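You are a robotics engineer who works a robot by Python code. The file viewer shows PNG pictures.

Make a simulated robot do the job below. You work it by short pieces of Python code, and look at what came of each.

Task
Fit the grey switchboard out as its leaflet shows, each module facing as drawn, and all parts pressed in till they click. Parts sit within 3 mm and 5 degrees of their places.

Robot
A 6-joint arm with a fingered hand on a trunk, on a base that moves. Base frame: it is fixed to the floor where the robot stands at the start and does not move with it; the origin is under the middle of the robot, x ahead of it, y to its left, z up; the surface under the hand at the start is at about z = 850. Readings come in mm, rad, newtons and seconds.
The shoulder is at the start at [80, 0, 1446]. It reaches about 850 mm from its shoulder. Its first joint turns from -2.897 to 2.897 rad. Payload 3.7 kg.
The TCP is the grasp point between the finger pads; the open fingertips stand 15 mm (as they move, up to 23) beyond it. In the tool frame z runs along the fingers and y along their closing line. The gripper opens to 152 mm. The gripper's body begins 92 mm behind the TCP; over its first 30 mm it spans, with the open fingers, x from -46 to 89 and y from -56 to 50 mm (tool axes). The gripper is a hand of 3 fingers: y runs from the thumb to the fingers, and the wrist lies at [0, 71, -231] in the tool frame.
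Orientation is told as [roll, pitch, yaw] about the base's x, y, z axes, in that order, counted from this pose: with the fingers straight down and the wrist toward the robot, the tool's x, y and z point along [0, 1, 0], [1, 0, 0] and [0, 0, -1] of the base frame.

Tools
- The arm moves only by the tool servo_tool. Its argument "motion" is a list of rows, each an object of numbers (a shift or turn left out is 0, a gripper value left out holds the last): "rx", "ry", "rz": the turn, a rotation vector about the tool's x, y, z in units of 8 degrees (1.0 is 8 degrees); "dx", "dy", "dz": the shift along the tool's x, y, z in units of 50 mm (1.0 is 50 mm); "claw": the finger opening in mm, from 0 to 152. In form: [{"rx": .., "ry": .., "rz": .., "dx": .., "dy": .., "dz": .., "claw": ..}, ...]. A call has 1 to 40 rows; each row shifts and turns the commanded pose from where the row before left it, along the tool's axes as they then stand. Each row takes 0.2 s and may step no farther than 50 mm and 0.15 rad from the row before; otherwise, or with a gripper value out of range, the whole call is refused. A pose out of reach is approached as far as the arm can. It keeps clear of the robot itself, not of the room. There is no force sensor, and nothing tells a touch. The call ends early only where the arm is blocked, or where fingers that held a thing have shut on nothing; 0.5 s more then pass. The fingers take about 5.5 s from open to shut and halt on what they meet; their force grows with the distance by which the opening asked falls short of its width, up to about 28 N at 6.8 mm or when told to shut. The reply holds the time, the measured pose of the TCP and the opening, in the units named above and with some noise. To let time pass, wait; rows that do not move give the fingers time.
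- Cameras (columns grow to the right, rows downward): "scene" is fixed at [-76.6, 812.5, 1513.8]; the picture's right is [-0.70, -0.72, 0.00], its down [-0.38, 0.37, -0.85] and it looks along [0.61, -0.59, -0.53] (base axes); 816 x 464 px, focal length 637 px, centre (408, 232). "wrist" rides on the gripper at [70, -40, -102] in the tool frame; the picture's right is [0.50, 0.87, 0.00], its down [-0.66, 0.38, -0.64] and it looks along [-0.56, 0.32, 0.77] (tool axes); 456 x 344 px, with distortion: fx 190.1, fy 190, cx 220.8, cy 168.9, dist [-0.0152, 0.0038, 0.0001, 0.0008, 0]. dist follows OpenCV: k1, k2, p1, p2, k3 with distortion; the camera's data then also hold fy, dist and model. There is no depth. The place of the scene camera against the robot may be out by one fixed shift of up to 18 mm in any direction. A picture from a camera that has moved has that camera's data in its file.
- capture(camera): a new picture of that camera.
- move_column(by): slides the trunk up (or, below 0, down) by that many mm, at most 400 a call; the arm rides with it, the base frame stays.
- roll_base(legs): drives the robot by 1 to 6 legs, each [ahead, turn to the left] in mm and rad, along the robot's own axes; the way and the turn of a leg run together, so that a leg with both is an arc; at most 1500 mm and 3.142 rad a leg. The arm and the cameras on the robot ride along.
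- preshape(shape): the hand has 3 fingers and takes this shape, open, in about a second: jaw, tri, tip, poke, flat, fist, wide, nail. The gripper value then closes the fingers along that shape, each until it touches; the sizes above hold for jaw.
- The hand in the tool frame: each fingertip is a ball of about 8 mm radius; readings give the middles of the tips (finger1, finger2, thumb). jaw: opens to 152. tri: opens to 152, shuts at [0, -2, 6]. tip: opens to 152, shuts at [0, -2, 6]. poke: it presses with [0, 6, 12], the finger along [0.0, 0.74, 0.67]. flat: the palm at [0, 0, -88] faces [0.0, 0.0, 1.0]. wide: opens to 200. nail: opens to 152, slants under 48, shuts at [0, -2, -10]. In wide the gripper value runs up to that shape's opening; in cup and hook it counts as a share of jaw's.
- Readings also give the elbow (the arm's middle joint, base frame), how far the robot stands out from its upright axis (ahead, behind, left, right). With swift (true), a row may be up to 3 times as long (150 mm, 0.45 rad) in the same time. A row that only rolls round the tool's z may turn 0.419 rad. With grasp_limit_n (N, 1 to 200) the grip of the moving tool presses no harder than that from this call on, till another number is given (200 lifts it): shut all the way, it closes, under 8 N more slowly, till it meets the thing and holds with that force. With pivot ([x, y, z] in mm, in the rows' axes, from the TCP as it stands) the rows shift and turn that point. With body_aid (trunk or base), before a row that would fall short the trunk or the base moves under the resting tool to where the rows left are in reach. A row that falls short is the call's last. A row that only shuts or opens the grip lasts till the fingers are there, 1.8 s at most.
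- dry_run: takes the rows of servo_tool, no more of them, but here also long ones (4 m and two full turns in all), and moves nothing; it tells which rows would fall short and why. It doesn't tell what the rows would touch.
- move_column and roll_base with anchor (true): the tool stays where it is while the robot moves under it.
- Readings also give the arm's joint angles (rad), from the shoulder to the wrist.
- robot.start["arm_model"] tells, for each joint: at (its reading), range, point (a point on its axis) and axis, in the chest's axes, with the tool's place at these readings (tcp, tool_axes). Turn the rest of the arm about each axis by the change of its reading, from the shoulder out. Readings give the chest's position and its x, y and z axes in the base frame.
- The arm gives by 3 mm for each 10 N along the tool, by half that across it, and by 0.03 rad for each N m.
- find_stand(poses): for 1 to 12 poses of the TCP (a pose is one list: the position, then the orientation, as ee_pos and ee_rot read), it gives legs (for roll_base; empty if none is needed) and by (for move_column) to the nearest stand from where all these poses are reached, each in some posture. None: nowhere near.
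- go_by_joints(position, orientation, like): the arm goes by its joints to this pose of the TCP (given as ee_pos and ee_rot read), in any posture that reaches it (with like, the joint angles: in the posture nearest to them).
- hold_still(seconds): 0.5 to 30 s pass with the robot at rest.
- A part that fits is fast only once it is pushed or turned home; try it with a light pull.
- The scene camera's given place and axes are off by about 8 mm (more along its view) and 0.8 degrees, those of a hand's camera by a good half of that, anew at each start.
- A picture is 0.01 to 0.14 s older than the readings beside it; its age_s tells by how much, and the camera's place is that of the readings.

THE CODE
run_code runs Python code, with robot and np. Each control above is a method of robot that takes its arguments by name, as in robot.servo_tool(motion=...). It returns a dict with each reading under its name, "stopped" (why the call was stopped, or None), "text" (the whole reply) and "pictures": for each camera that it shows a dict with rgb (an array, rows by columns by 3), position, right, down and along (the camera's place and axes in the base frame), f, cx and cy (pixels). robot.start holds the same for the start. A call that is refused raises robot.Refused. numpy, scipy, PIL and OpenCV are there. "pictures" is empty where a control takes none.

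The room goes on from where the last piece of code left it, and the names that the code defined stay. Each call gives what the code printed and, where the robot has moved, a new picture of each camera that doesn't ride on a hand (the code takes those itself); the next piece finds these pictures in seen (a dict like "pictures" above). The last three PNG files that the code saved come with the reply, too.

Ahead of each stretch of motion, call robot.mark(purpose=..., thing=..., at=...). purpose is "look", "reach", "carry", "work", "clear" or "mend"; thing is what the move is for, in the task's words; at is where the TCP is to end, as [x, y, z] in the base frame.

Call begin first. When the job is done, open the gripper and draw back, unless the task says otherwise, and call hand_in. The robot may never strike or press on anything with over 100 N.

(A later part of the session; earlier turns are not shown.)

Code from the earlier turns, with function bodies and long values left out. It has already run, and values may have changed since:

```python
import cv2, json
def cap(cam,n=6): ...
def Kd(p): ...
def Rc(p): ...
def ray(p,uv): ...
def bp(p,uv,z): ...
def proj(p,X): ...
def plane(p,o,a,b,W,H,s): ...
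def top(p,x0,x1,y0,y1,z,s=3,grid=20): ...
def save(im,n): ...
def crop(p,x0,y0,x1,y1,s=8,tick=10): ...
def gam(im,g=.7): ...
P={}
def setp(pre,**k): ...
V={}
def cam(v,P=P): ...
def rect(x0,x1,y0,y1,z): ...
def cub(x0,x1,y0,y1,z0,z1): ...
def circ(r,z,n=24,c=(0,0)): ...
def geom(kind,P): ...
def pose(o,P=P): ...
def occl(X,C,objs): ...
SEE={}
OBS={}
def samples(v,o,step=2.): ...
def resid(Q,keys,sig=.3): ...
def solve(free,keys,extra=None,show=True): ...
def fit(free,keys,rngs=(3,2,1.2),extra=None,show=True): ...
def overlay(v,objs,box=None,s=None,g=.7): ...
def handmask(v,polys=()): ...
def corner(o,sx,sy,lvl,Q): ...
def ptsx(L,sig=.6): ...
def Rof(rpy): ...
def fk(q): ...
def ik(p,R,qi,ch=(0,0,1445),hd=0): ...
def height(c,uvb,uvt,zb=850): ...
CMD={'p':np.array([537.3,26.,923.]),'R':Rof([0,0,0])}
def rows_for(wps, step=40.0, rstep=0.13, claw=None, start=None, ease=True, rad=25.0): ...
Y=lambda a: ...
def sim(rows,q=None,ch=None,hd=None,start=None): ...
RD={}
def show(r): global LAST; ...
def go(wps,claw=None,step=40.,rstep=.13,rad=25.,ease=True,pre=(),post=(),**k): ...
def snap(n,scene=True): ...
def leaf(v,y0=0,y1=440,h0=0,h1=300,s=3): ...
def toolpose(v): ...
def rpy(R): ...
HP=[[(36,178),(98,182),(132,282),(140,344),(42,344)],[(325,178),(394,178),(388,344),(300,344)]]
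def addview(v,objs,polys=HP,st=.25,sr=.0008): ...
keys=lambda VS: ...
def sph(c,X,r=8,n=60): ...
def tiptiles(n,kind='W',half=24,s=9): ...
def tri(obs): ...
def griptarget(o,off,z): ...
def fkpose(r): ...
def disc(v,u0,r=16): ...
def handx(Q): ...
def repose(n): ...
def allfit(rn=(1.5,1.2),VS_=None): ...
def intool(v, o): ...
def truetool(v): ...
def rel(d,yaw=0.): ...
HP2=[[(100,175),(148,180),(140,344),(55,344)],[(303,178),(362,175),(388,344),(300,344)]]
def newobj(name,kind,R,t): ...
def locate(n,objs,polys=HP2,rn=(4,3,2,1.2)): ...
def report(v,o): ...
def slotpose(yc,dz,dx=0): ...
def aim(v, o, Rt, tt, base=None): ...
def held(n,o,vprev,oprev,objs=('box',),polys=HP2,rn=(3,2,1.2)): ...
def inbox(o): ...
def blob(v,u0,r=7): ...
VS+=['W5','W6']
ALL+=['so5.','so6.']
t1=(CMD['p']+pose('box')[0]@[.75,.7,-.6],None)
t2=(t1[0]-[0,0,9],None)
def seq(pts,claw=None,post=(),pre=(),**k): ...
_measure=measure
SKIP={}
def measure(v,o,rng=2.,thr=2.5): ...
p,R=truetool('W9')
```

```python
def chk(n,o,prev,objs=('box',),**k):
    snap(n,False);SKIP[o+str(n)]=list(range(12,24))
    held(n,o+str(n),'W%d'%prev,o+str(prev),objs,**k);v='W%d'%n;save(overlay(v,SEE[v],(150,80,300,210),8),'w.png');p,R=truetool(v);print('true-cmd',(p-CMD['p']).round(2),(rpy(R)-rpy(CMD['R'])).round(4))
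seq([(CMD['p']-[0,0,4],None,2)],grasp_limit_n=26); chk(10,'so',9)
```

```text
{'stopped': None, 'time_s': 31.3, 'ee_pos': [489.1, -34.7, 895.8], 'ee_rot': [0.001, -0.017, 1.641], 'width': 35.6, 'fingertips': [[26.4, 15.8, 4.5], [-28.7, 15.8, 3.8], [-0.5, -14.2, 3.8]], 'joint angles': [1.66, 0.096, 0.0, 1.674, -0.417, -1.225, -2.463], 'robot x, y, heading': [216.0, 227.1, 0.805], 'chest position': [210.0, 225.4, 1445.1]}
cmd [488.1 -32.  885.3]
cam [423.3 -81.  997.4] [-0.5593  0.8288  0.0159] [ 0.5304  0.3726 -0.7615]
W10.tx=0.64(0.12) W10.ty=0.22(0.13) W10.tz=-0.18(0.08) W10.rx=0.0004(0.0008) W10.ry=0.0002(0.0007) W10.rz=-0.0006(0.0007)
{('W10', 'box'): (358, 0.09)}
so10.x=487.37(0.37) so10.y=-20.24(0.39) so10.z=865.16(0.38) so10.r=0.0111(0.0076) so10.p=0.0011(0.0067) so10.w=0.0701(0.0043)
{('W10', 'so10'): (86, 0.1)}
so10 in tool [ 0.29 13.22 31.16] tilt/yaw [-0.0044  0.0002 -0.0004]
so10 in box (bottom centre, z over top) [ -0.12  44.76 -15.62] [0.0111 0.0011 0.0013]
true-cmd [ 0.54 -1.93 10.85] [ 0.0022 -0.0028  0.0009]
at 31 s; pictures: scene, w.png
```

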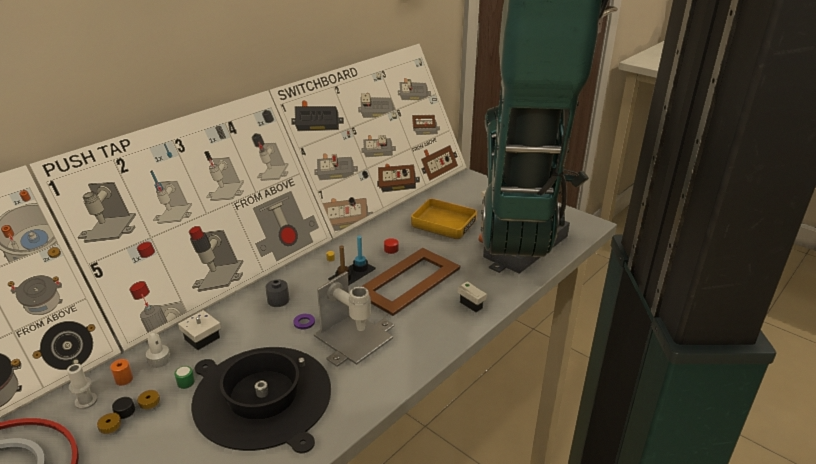

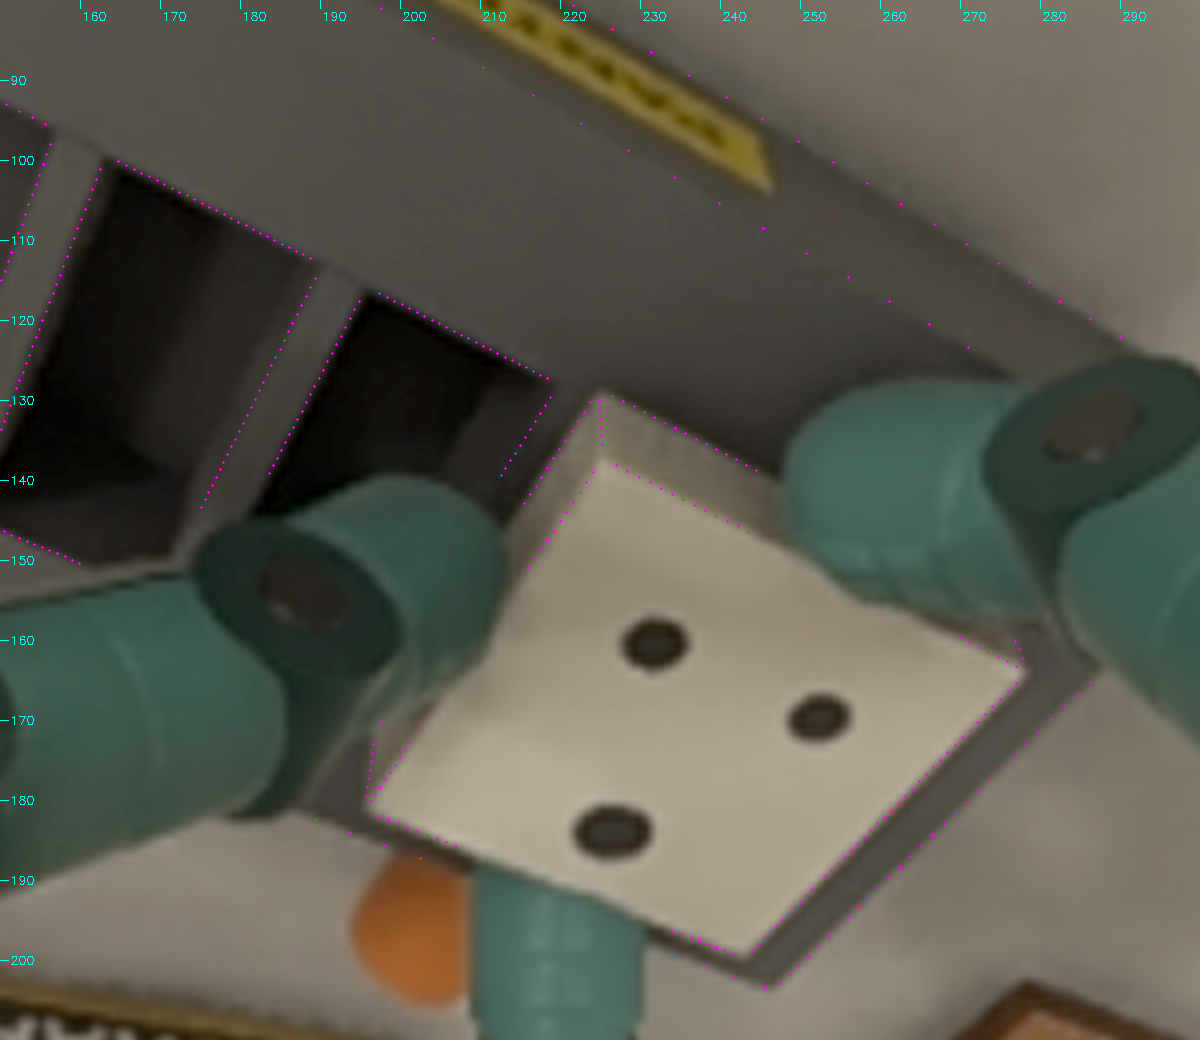

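```python
robot.mark(purpose='work',thing='socket module',at=(CMD['p']+[0,0,15]).round(1).tolist())
seq([(CMD['p']+[0,0,15],None,4)],grasp_limit_n=14); chk(11,'so',10)
im=overlay('W6',['box'],(80,40,220,145),9,.5);Rb,tb=pose('box')
for d,col in((16,(255,0,0)),(20,(0,255,0)),(27,(0,128,255))):
    for x,y in((19.3,-65.5),(19.3,-24.5),(19.3,-2),(-19.3,-65.5)):
        u=proj(cam('W6'),tb+Rb@[x,y,P['B.h']-d]);cv2.circle(im,(int((u[0]-80)*9),int((u[1]-40)*9)),3,col,-1)
save(im,'a.png')
```

```text
{'stopped': None, 'time_s': 32.6, 'ee_pos': [488.8, -34.4, 898.0], 'ee_rot': [0.004, -0.021, 1.638], 'width': 34.6, 'fingertips': [[28.3, 15.5, 5.8], [-28.2, 15.9, 4.6], [0.7, -14.6, 5.2]], 'joint angles': [1.662, 0.089, 0.0, 1.696, -0.414, -1.243, -2.471], 'robot x, y, heading': [216.0, 227.1, 0.805], 'chest position': [214.2, 222.3, 1444.9]}
cmd [488.1 -32.  900.3]
cam [422.6 -79.5 998.8] [-0.5587  0.8292  0.019 ] [ 0.5302  0.3747 -0.7605]
W11.tx=0.27(0.12) W11.ty=0.13(0.13) W11.tz=-0.25(0.08) W11.rx=0.0002(0.0008) W11.ry=0.0002(0.0007) W11.rz=-0.0006(0.0007)
{('W11', 'box'): (363, 0.09)}
so11.x=487.29(0.37) so11.y=-20.24(0.36) so11.z=865.33(0.37) so11.r=-0.0011(0.0071) so11.p=0.0005(0.0066) so11.w=0.0697(0.0039)
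{('W11', 'so11'): (88, 0.09)}
so11 in tool [ 0.11 12.53 32.89] tilt/yaw [-0.0215 -0.003   0.0013]
so11 in box (bottom centre, z over top) [ -0.19  44.77 -15.45] [-0.0011  0.0005  0.0009]
true-cmd [ 0.31 -1.44 -2.3 ] [ 0.0049 -0.0077 -0.0012]
at 33 s; pictures: scene, w.png, a.png
```

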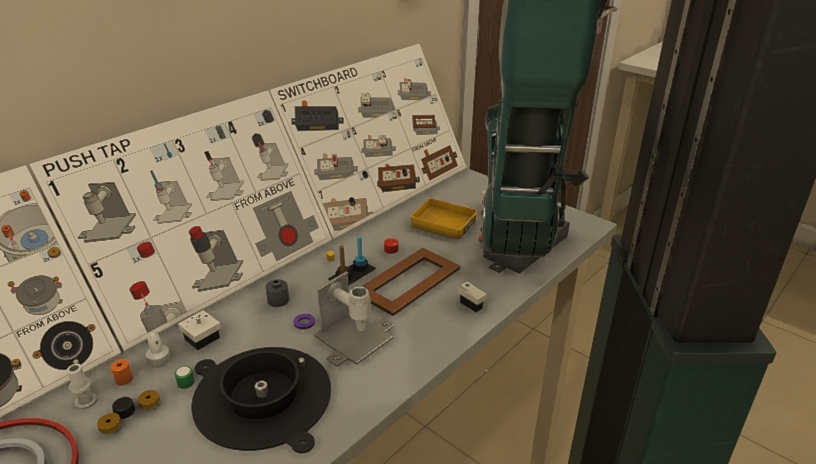

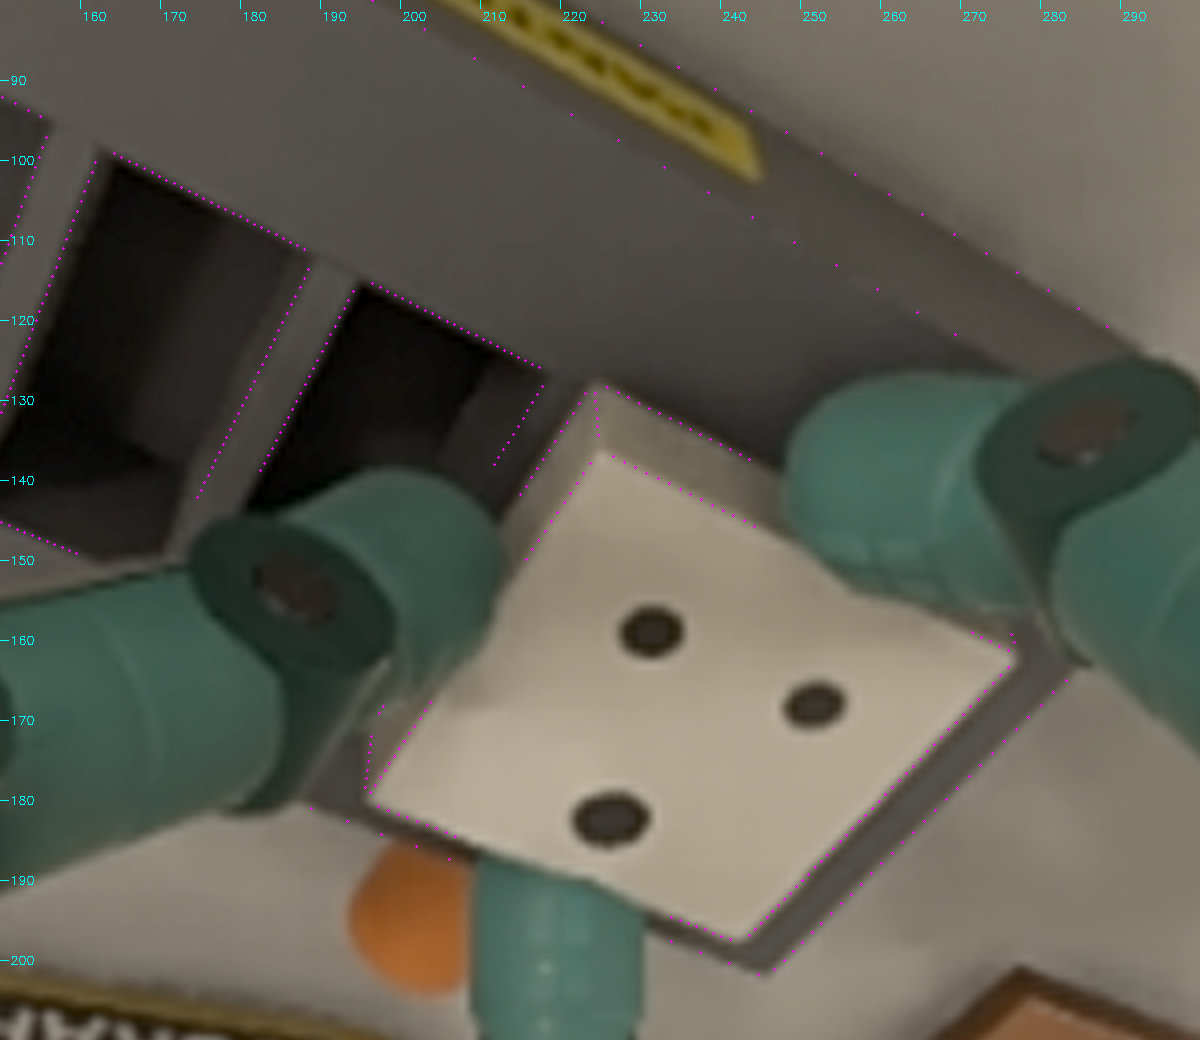

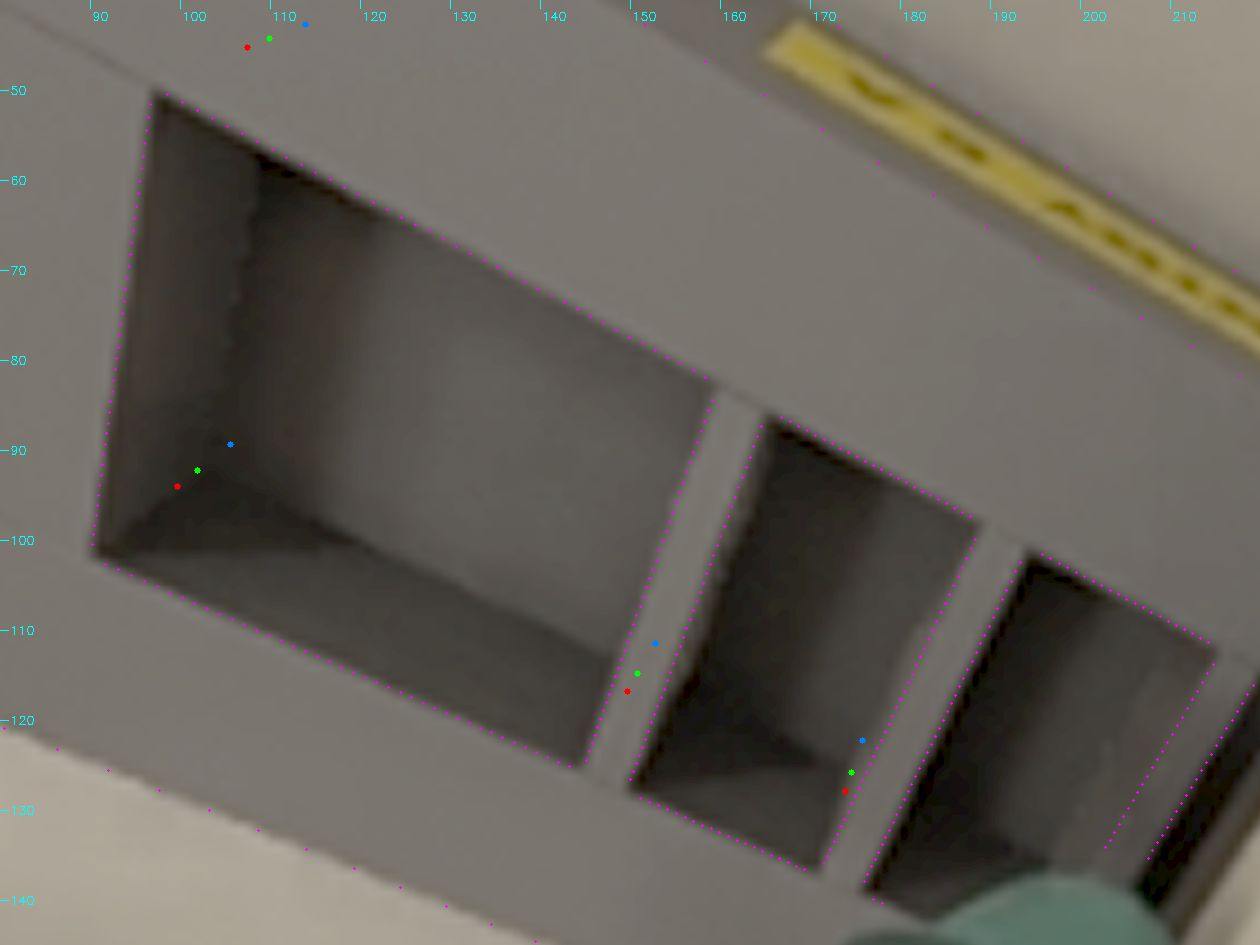

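```python
Rb,tb=pose('box');RBOX=Y(np.pi/2+P['box.w'])
BIAS=np.array([.5,-1.0,-.9])   # true minus commanded near the box
RB_=Rof([-.002,.005,np.pi/2+P['box.w']+.001])
def over(yc,z,dx=0): q=slotpose(yc,0,dx)[1]; return np.array([q[0],q[1],z])-BIAS
robot.mark(purpose='work',thing='socket module',at=over(45,908).round(1).tolist())
p=CMD['p'].copy()
seq([(p+[0,0,16],None,10),(over(45,922),RB_,10),(over(45,921),None,10,18),(over(45,919),None,1)],pre=[{'claw':62}],grasp_limit_n=200)
chk(12,'so',11,rn=(1,))
```

```text
{'stopped': None, 'time_s': 35.9, 'ee_pos': [487.8, -19.4, 920.1], 'ee_rot': [-0.002, 0.001, 1.632], 'width': 20.9, 'fingertips': [[11.5, 6.5, 3.3], [-9.5, 6.0, 3.2], [-0.1, -15.1, 3.7]], 'joint angles': [1.627, 0.056, 0.0, 1.812, -0.433, -1.316, -2.463], 'robot x, y, heading': [216.0, 227.1, 0.805], 'chest position': [214.2, 222.7, 1445.8]}
cmd [487.  -19.  919.9]
cam [ 420.7  -64.1 1020.5] [-0.5531  0.8331 -0.0016] [ 0.5382  0.3559 -0.764 ]
W12.tx=0.26(0.14) W12.ty=-0.24(0.15) W12.tz=0.14(0.12) W12.rx=0.0001(0.0009) W12.ry=0.0002(0.0008) W12.rz=0.0002(0.0007)
{('W12', 'box'): (363, 0.09)}
so12.x=488.76(3.61) so12.y=-7.20(3.52) so12.z=885.57(4.65) so12.r=-0.0534(0.0753) so12.p=-0.0549(0.0854) so12.w=0.0906(0.1109)
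{('W12', 'so12'): (12, 0.08)}
so12 in tool [-1.34 12.39 33.79] tilt/yaw [-0.0533 -0.0523  0.0286]
so12 in box (bottom centre, z over top) [ 2.17 57.67  4.78] [-0.0534 -0.0549  0.0218]
true-cmd [ 1.14 -0.66 -0.55] [-0.0006 -0.005  -0.0078]
at 36 s; pictures: scene, w.png
```

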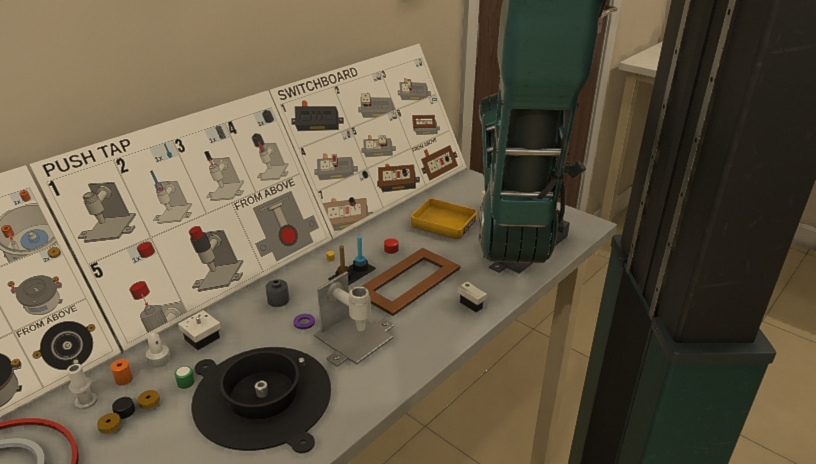

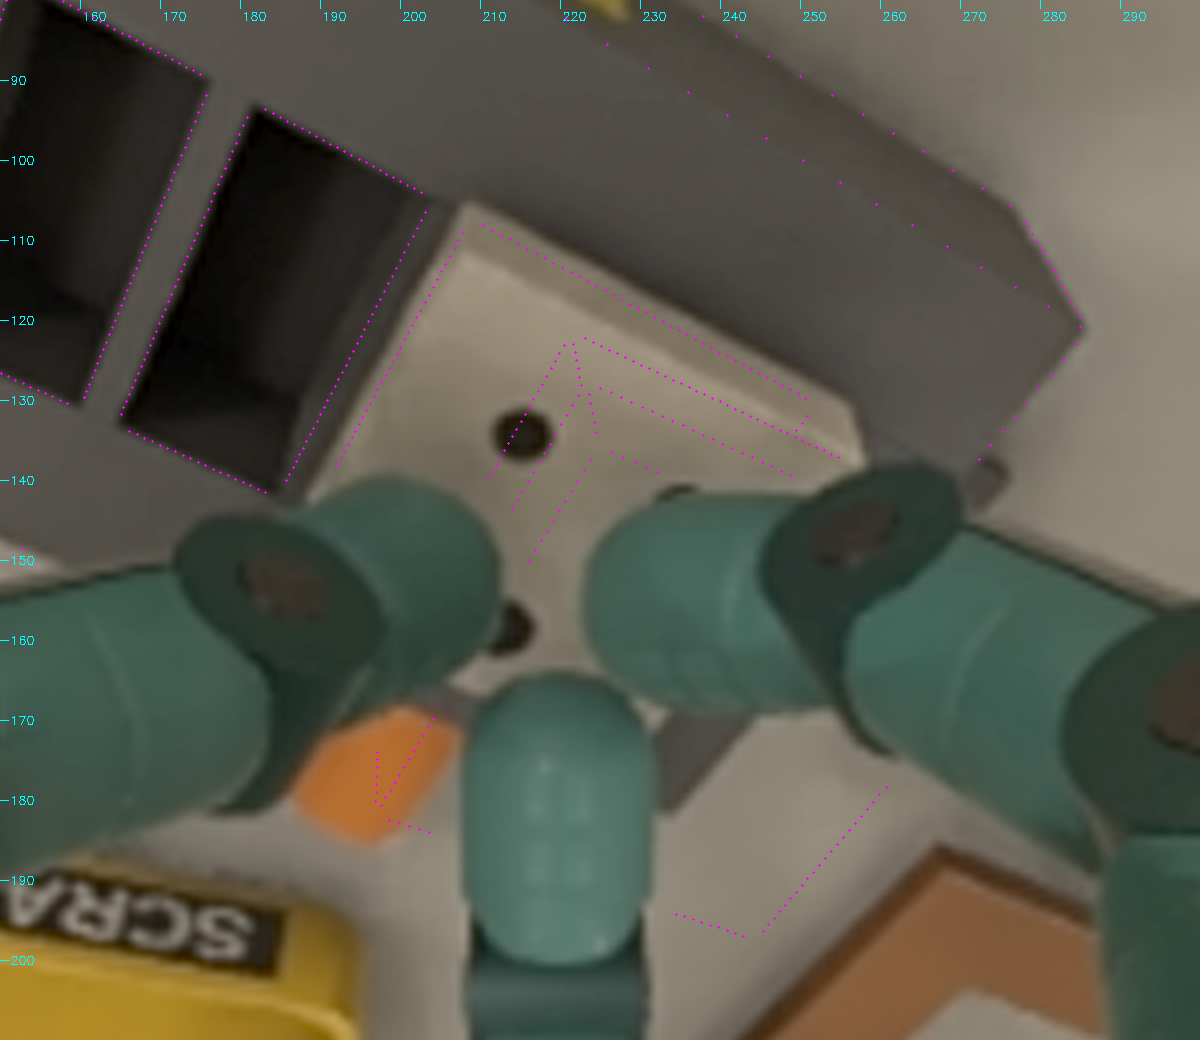

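```python
def seated(n,name,kind,yc,d0,others=(),take=True,free=('x','y','z','w')):
    v='W%d'%n;o=name+str(n)
    if take: snap(n,False)
    repose(n);newobj(o,kind,*slotpose(yc,d0));SKIP[o]=list(range(12,24));addview(v,['box',o,*others],HP2,st=.8,sr=.001)
    fit([v+'.'],[(v,'box')],(4,3,2,1.2),show=False)
    fit([o+'.z'],[(v,o)],(3,2,1.2),show=False);inbox(o)
    fit([o+'.'+a for a in free],[(v,o)],(1.5,1.2));inbox(o)
    save(overlay(v,SEE[v],(150,80,300,210),8),'w.png');p,R=truetool(v);print('true',p.round(2),'true-cmd',(p-RD[n][1]).round(2),(rpy(R)-rpy(RD[n][2])).round(4))
seated(12,'so','m2',44.85,-15.5,take=False)
seq([(over(45,911),None,5),(over(45,897),None,2.5)]);seated(13,'so','m2',44.85,-17.5)
```

```text
so12 in box (bottom centre, z over top) [  0.    44.85 -16.24] [0. 0. 0.]
so12.x=487.44(0.45) so12.y=-20.22(0.25) so12.z=864.69(1.21) so12.w=0.0677(0.0051)
{('W12', 'so12'): (76, 0.1)}
so12 in box (bottom centre, z over top) [ -0.05  44.77 -16.09] [ 0.      0.     -0.0011]
true [488.1  -19.66 919.36] true-cmd [ 1.13 -0.66 -0.54] [-0.0006 -0.0051 -0.0077]
{'stopped': None, 'time_s': 37.8, 'ee_pos': [488.8, -20.7, 908.4], 'ee_rot': [-0.009, 0.008, 1.633], 'width': 19.2, 'fingertips': [[14.8, 7.4, 4.9], [-14.1, 8.0, 5.7], [0.0, -15.7, 5.0]], 'joint angles': [1.627, 0.056, 0.0, 1.766, -0.443, -1.269, -2.44], 'robot x, y, heading': [216.0, 227.1, 0.805], 'chest position': [210.9, 226.5, 1445.0]}
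cmd [487.  -19.  897.9]
cam [ 421.   -63.9 1010.6] [-0.5514  0.8341 -0.0102] [ 0.5422  0.349  -0.7643]
so13 in box (bottom centre, z over top) [  0.    44.85 -19.17] [0. 0. 0.]
so13.x=486.87(0.24) so13.y=-20.70(0.18) so13.z=863.07(0.55) so13.w=0.0694(0.0062)
{('W13', 'so13'): (72, 0.17)}
so13 in box (bottom centre, z over top) [ -0.64  44.34 -17.72] [0.     0.     0.0006]
true [487.94 -20.31 909.14] true-cmd [ 0.97 -1.32 11.24] [-0.0049  0.0037 -0.0082]
at 38 s; pictures: scene, w.png
```

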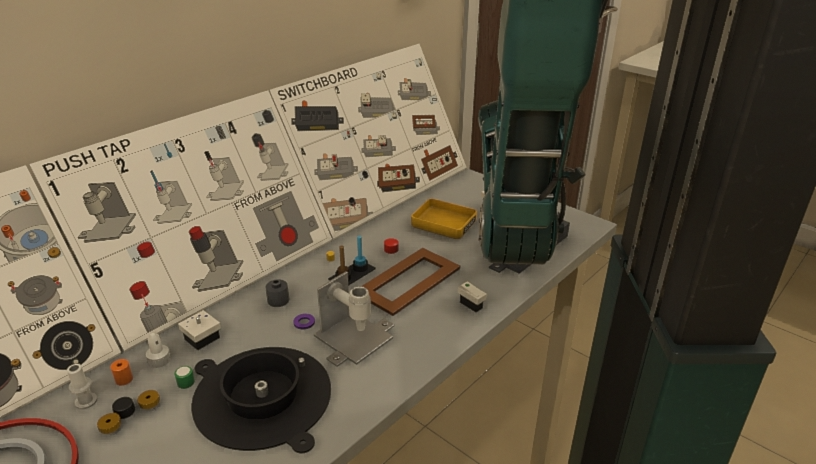

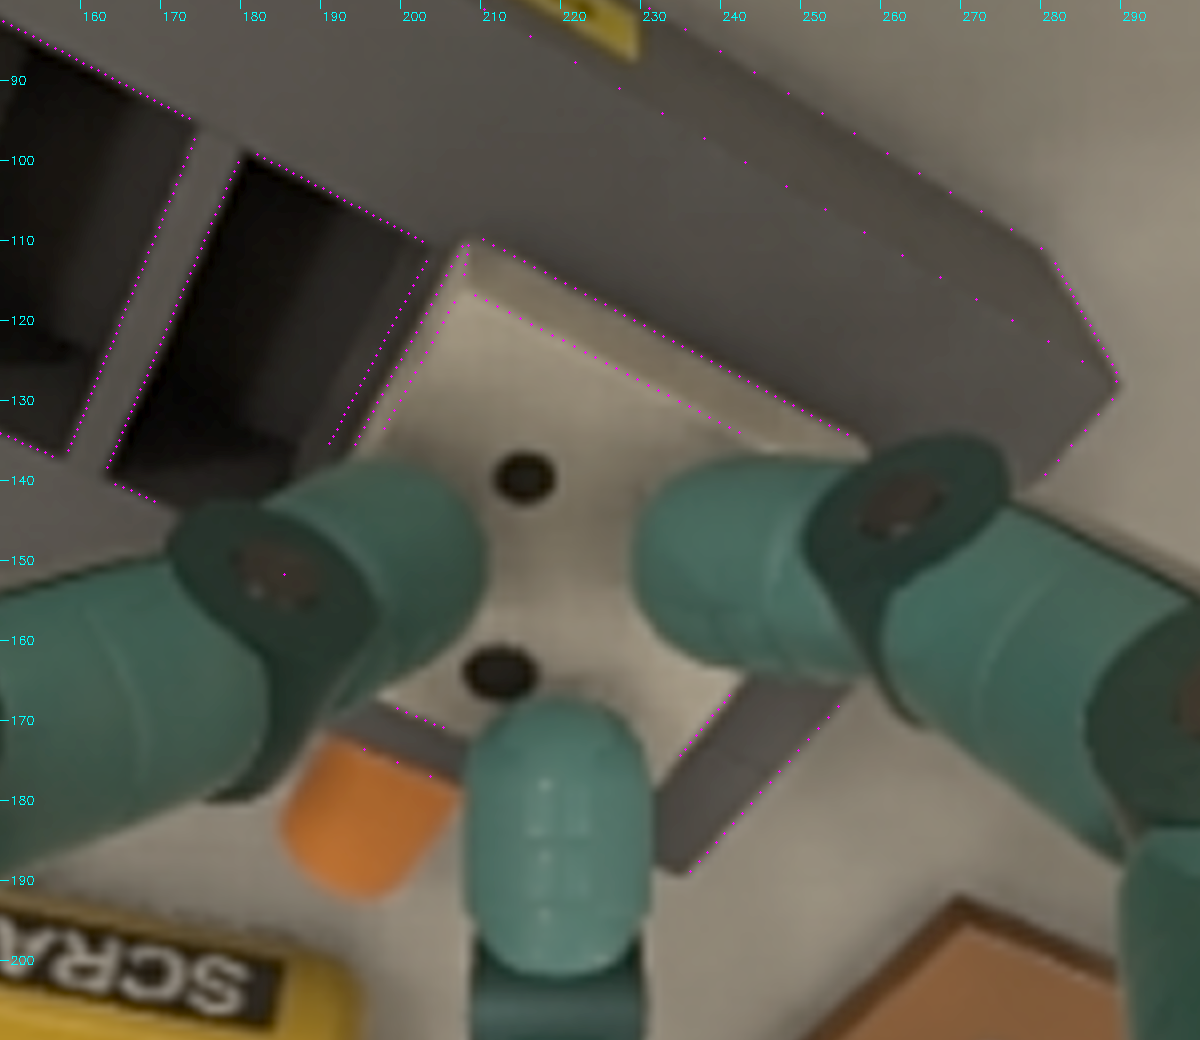

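```python
robot.mark(purpose='work',thing='socket module',at=over(37,898).round(1).tolist())
seq([(over(44,915),None,9),(over(38,915),None,10,64),(over(37,912),None,2,64),(over(37,897.8),None,6)],post=[{'claw':0}],grasp_limit_n=16)
seated(14,'so','m2',44.85,-19);save(overlay('W14',SEE['W14'],(150,80,300,210),8),'a.png')
seq([(CMD['p']+[0,0,4.5],None,1.5)]);seated(15,'so','m2',44.85,-19)
```

```text
{'stopped': None, 'time_s': 41.8, 'ee_pos': [489.2, -29.5, 897.5], 'ee_rot': [-0.002, -0.002, 1.631], 'width': 38.5, 'fingertips': [[28.6, 16.5, 5.1], [-26.9, 15.4, 5.6], [0.1, -19.2, 5.4]], 'joint angles': [1.642, 0.068, 0.0, 1.716, -0.436, -1.234, -2.44], 'robot x, y, heading': [216.0, 227.1, 0.805], 'chest position': [213.3, 222.5, 1445.4]}
cmd [487.5 -27.  898.7]
cam [422.  -73.  999.4] [-0.5513  0.8343  0.0009] [ 0.5384  0.3566 -0.7635]
so14 in box (bottom centre, z over top) [  0.    44.85 -18.75] [0. 0. 0.]
so14.x=487.00(0.15) so14.y=-20.52(0.17) so14.z=862.69(0.29) so14.w=0.0761(0.0053)
{('W14', 'so14'): (82, 0.1)}
so14 in box (bottom centre, z over top) [ -0.51  44.5  -18.09] [0.     0.     0.0073]
true [489.11 -28.41 897.75] true-cmd [ 1.59 -1.43 -0.95] [-0.0003 -0.006  -0.0085]
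{'stopped': None, 'time_s': 42.7, 'ee_pos': [488.9, -27.6, 898.4], 'ee_rot': [-0.002, -0.003, 1.631], 'width': 38.4, 'fingertips': [[29.0, 16.8, 5.9], [-27.4, 15.0, 5.5], [0.1, -19.2, 5.4]], 'joint angles': [1.644, 0.066, 0.0, 1.724, -0.433, -1.241, -2.443], 'robot x, y, heading': [216.0, 227.1, 0.805], 'chest position': [215.4, 222.0, 1444.8]}
cmd [487.5 -27.  903.2]
cam [ 421.5  -72.8 1000.8] [-0.5508  0.8346  0.0013] [ 0.5378  0.3561 -0.7642]
so15 in box (bottom centre, z over top) [  0.    44.85 -17.86] [0. 0. 0.]
so15.x=487.15(0.16) so15.y=-19.96(0.20) so15.z=862.85(0.34) so15.w=0.0751(0.0058)
{('W15', 'so15'): (81, 0.11)}
so15 in box (bottom centre, z over top) [ -0.31  45.06 -17.93] [0.     0.     0.0063]
true [488.95 -27.93 898.92] true-cmd [ 1.43 -0.95 -4.28] [ 0.0003 -0.0077 -0.009 ]
at 43 s; pictures: scene, a.png, w.png
```

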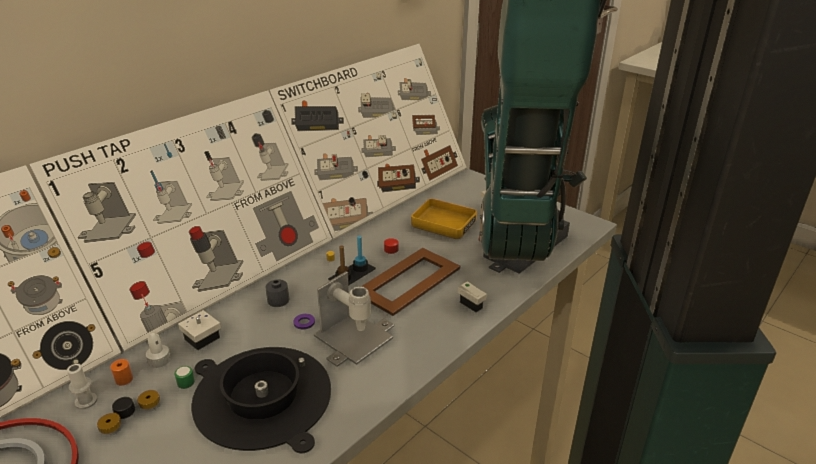

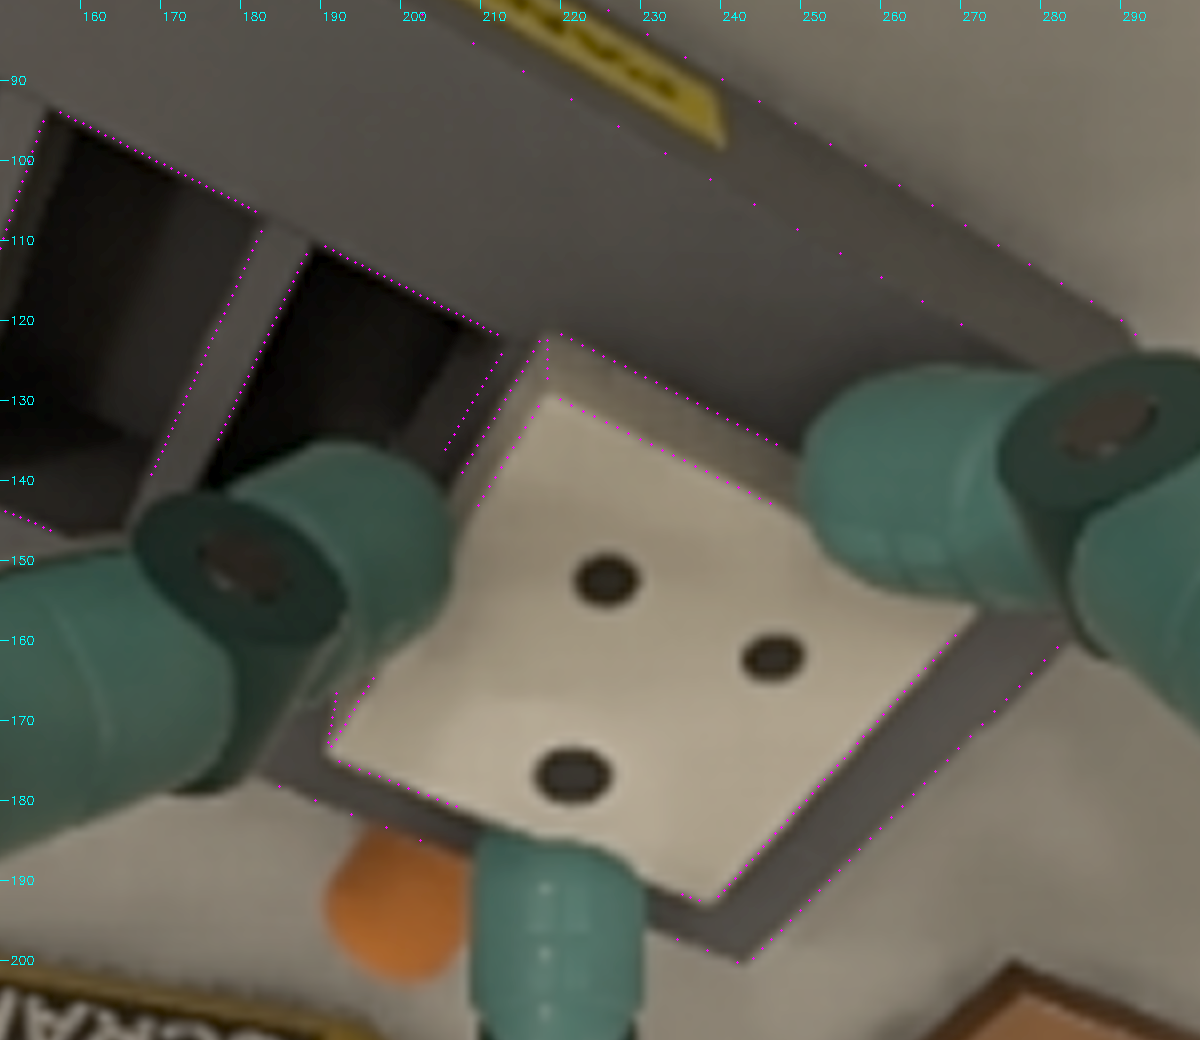

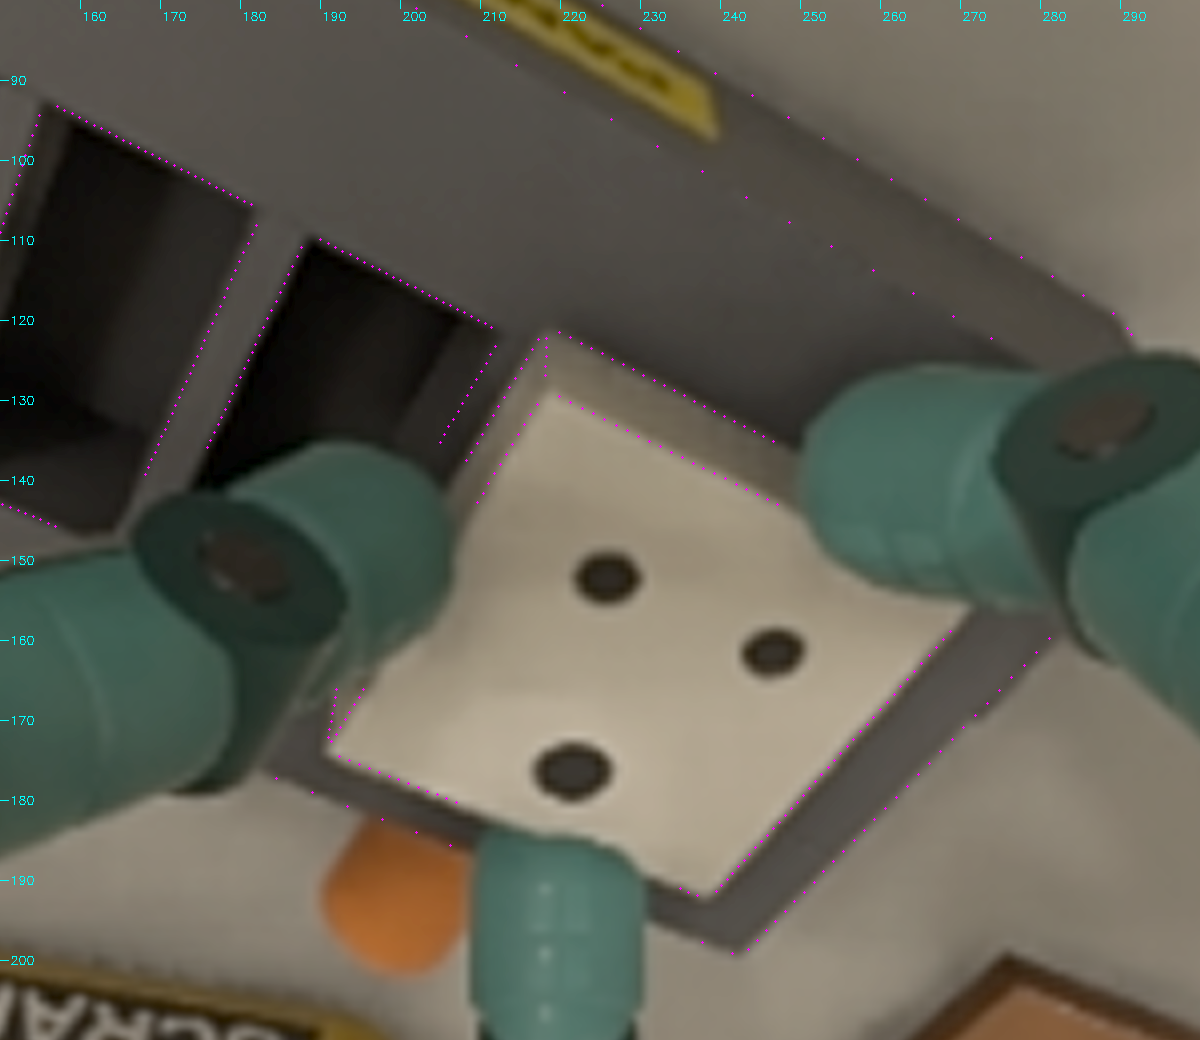

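```python
robot.mark(purpose='clear',thing='socket module',at=(CMD['p']+[0,0,-3]).round(1).tolist())
seq([(CMD['p']-[0,0,3],None)],post=[{'claw':68}])
g,R=griptarget('gr',17,885.6)
robot.mark(purpose='reach',thing='green-dot switch module',at=g.round(1).tolist())
Rg=Rof([-.001,.005,np.pi/2+P['gr.w']+.005])
wp=[(CMD['p']+[0,0,32],None),(g+[0,0,42],Rg),(g+[0,0,24]-BIAS,Rg)]
print(sim(rows_for(wp)[0])[0])
go(wp,step=30,rad=18);snap(16)
def refine(n,o,objs):
    # locate the view on the still things, then the part itself
    v='W%d'%n;repose(n);addview(v,[o,*objs],HP,st=.8,sr=.001);fit([v+'.'],keys([v]),(4,3,2,1.2),show=False)
    fit([o+'.'],[(v,o)],(2,1.2));p,R=truetool(v);print('true',p.round(2),'true-cmd',(p-RD[n][1]).round(2),(rpy(R)-rpy(RD[n][2])).round(4))
    save(overlay(v,SEE[v],(0,0,456,344),3),'w.png');return report(v,o)
R_,t_=refine(16,'gr',['fr','box']);save(overlay('W16',['gr']),'a.png')
```

```text
{'stopped': None, 'time_s': 44.4, 'ee_pos': [490.6, -28.5, 898.5], 'ee_rot': [-0.002, -0.002, 1.631], 'width': 68.5, 'fingertips': [[37.5, 21.7, 6.2], [-37.2, 21.2, 6.3], [0.3, -41.8, 5.5]], 'joint angles': [1.642, 0.07, 0.0, 1.721, -0.435, -1.241, -2.443], 'robot x, y, heading': [216.0, 227.1, 0.805], 'chest position': [213.6, 222.7, 1446.1]}
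cmd [487.5 -27.  900.2]
[(0, 1.8, -1.3), (0, 1.94, -1.39), (0, 2.03, -1.43), (0, 2.11, -1.49), (0, 2.17, -1.55), (0, 2.12, -1.52)]
{'stopped': None, 'time_s': 46.4, 'ee_pos': [447.4, 129.8, 910.7], 'ee_rot': [-0.002, 0.002, 1.541], 'width': 68.1, 'fingertips': [[37.8, 21.2, 6.1], [-37.2, 21.2, 6.3], [0.3, -41.8, 5.5]], 'joint angles': [1.225, -0.295, 0.0, 2.122, -0.639, -1.525, -2.03], 'robot x, y, heading': [216.0, 227.1, 0.805], 'chest position': [213.8, 222.5, 1446.1]}
cmd [444.5 130.2 910.5]
cam [ 375.6   92.1 1013.1] [-0.4739  0.8805 -0.0033] [ 0.5682  0.3029 -0.7651]
gr.x=445.57(0.09) gr.y=146.17(0.06) gr.w=-0.0304(0.0050)
{('W16', 'gr'): (124, 0.1)}
true [447.04 129.71 911.  ] true-cmd [ 2.56 -0.47  0.5 ] [-0.0014 -0.002  -0.0023]
gr in tool [ 2.09 16.6  61.09] tilt/yaw [ 0.003   0.0024 -0.0017]
at 46 s; pictures: scene, w.png, a.png
```

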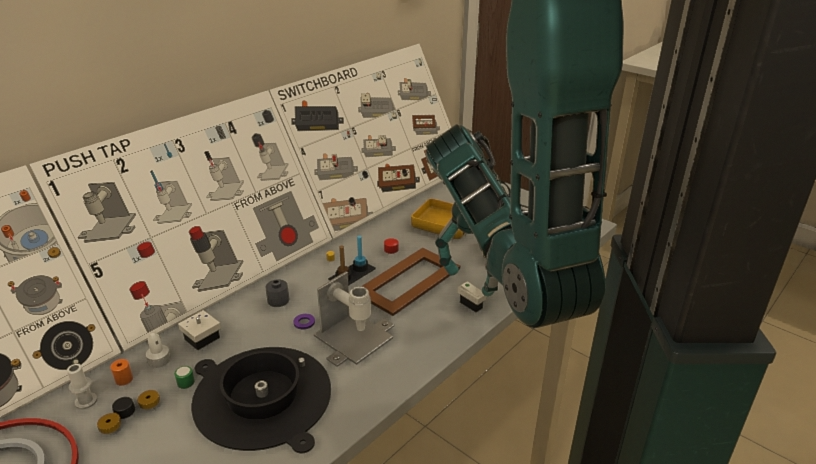

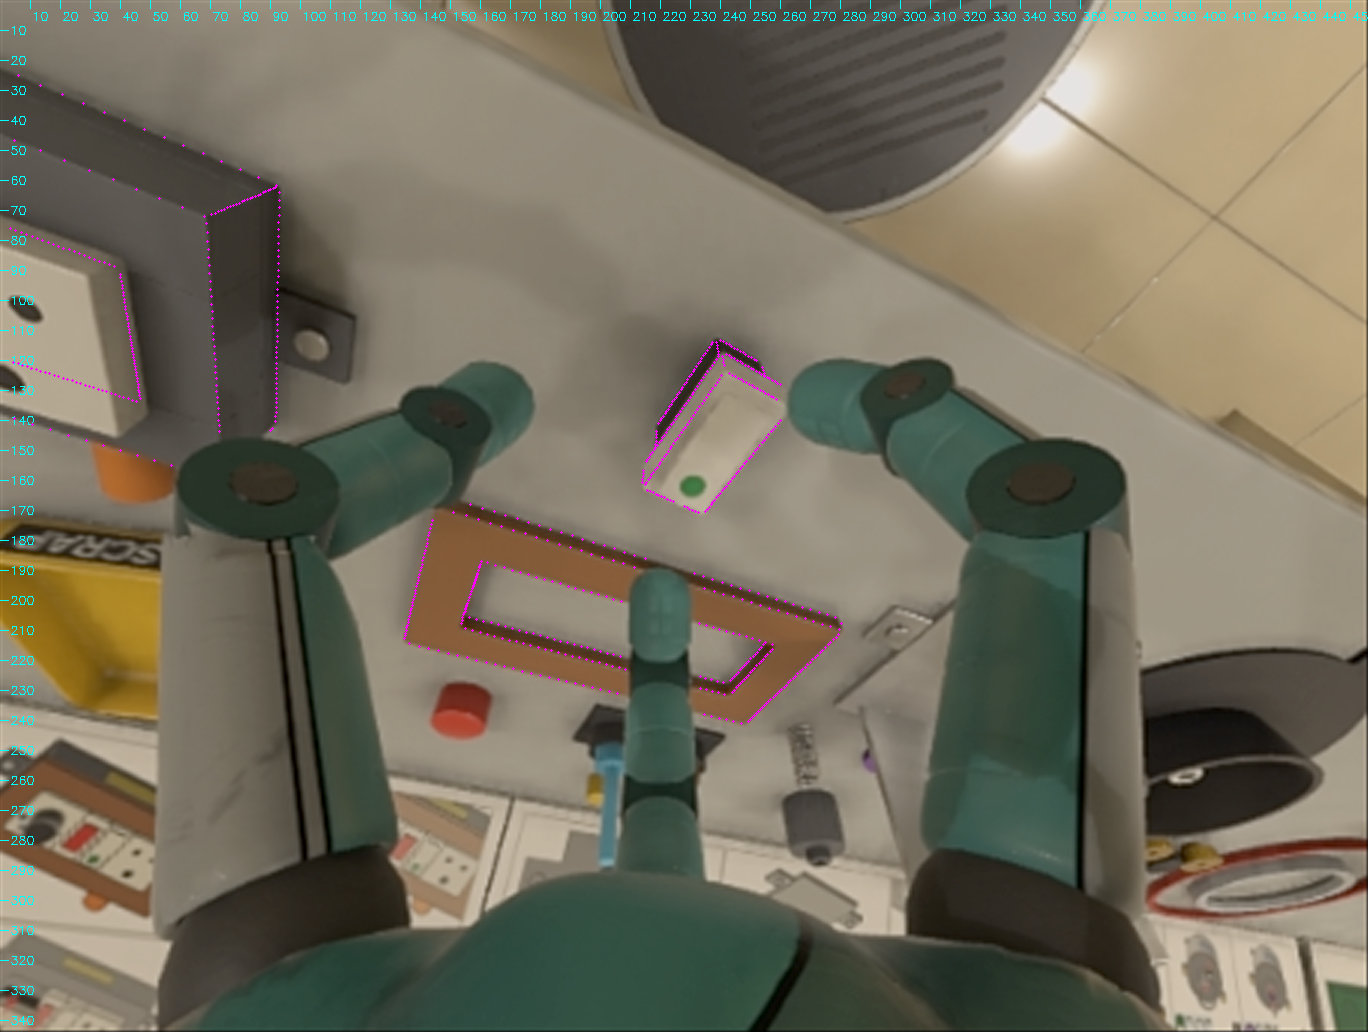

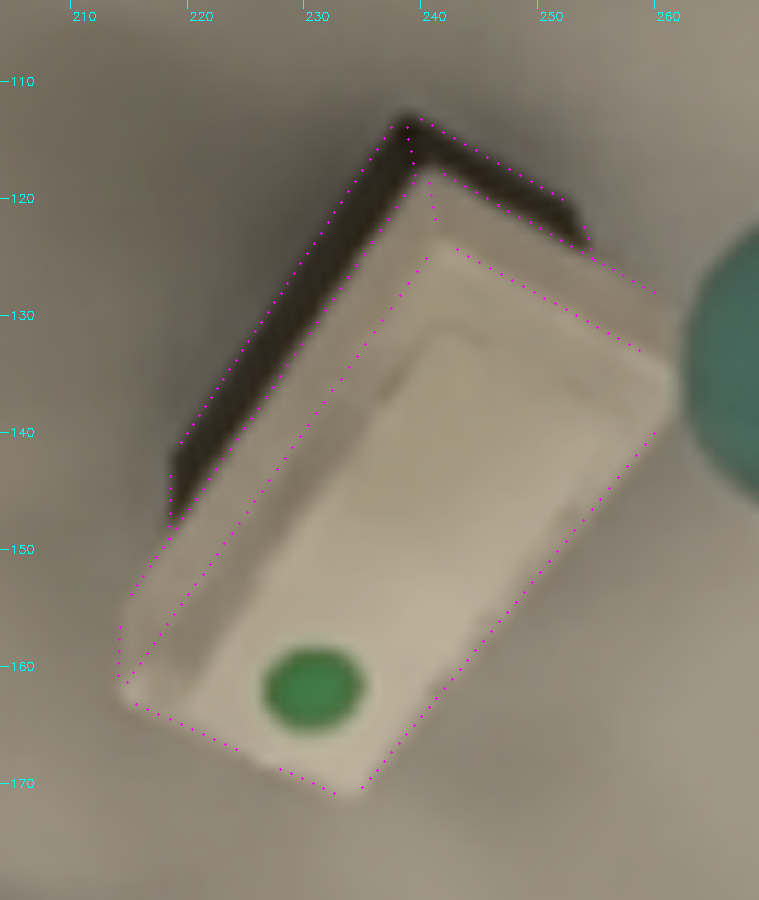

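```python
newobj('SO','m2',*slotpose(44.8,-18.3));SKIP['SO']=list(range(12,24));SEE['W16'].append('SO')
SEE['W14']=['box','SO'];SEE['W13']=['box','SO']
fit(['SO.'],[('W16','SO'),('W14','SO'),('W13','SO')],(3,2,1.2));inbox('SO');save(overlay('W16',['SO'],(0,60,100,160),9),'a.png')
t=rel([t_[0],t_[1]-17,t_[2]-35.5])
go([t],step=12,post=[{'claw':0},{}],grasp_limit_n=7); snap(17)
locate(17,['fr','box']);newobj('gr17','m1',*pose('gr'));SEE['W17'].append('gr17');fit(['gr17.'],[('W17','gr17')],(3,2,1.2));report('W17','gr17')
save(overlay('W17',['gr17'],(170,100,320,220),8),'w.png')
```

```text
SO.x=488.22(0.16) SO.y=-19.78(0.17) SO.z=861.51(0.12) SO.r=0.0039(0.0055) SO.p=-0.0194(0.0036) SO.w=0.0755(0.0031)
{('W16', 'SO'): (89, 0.16), ('W14', 'SO'): (62, 0.1), ('W13', 'SO'): (43, 0.3)}
SO in box (bottom centre, z over top) [  0.77  45.16 -19.27] [ 0.0039 -0.0194  0.0067]
{'stopped': None, 'time_s': 50.8, 'ee_pos': [443.8, 128.9, 884.2], 'ee_rot': [-0.002, 0.002, 1.541], 'width': 26.2, 'fingertips': [[27.3, 15.9, 5.5], [-29.2, 16.9, 5.8], [-0.8, -1.6, 2.5]], 'joint angles': [1.23, -0.305, 0.0, 2.033, -0.641, -1.442, -1.976], 'robot x, y, heading': [216.0, 227.1, 0.805], 'chest position': [213.6, 222.7, 1446.1]}
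cmd [442.4 129.7 884.9]
cam [373.6  92.1 986.9] [-0.476   0.8795 -0.0024] [ 0.5681  0.3053 -0.7643]
W17.tx=-0.30(0.21) W17.ty=0.42(0.18) W17.tz=0.08(0.12) W17.rx=0.0004(0.0007) W17.ry=-0.0001(0.0008) W17.rz=-0.0004(0.0006)
{('W17', 'fr'): (186, 0.1), ('W17', 'box'): (119, 0.09)}
gr17.x=446.03(0.43) gr17.y=143.72(0.33) gr17.z=850.92(0.73) gr17.r=-0.0395(0.0073) gr17.p=0.0119(0.0088) gr17.w=-0.0044(0.0075)
{('W17', 'gr17'): (58, 0.09)}
gr17 in tool [-0.34 14.55 34.48] tilt/yaw [-0.0376  0.0147  0.0235]
at 51 s; pictures: scene, a.png, w.png
```

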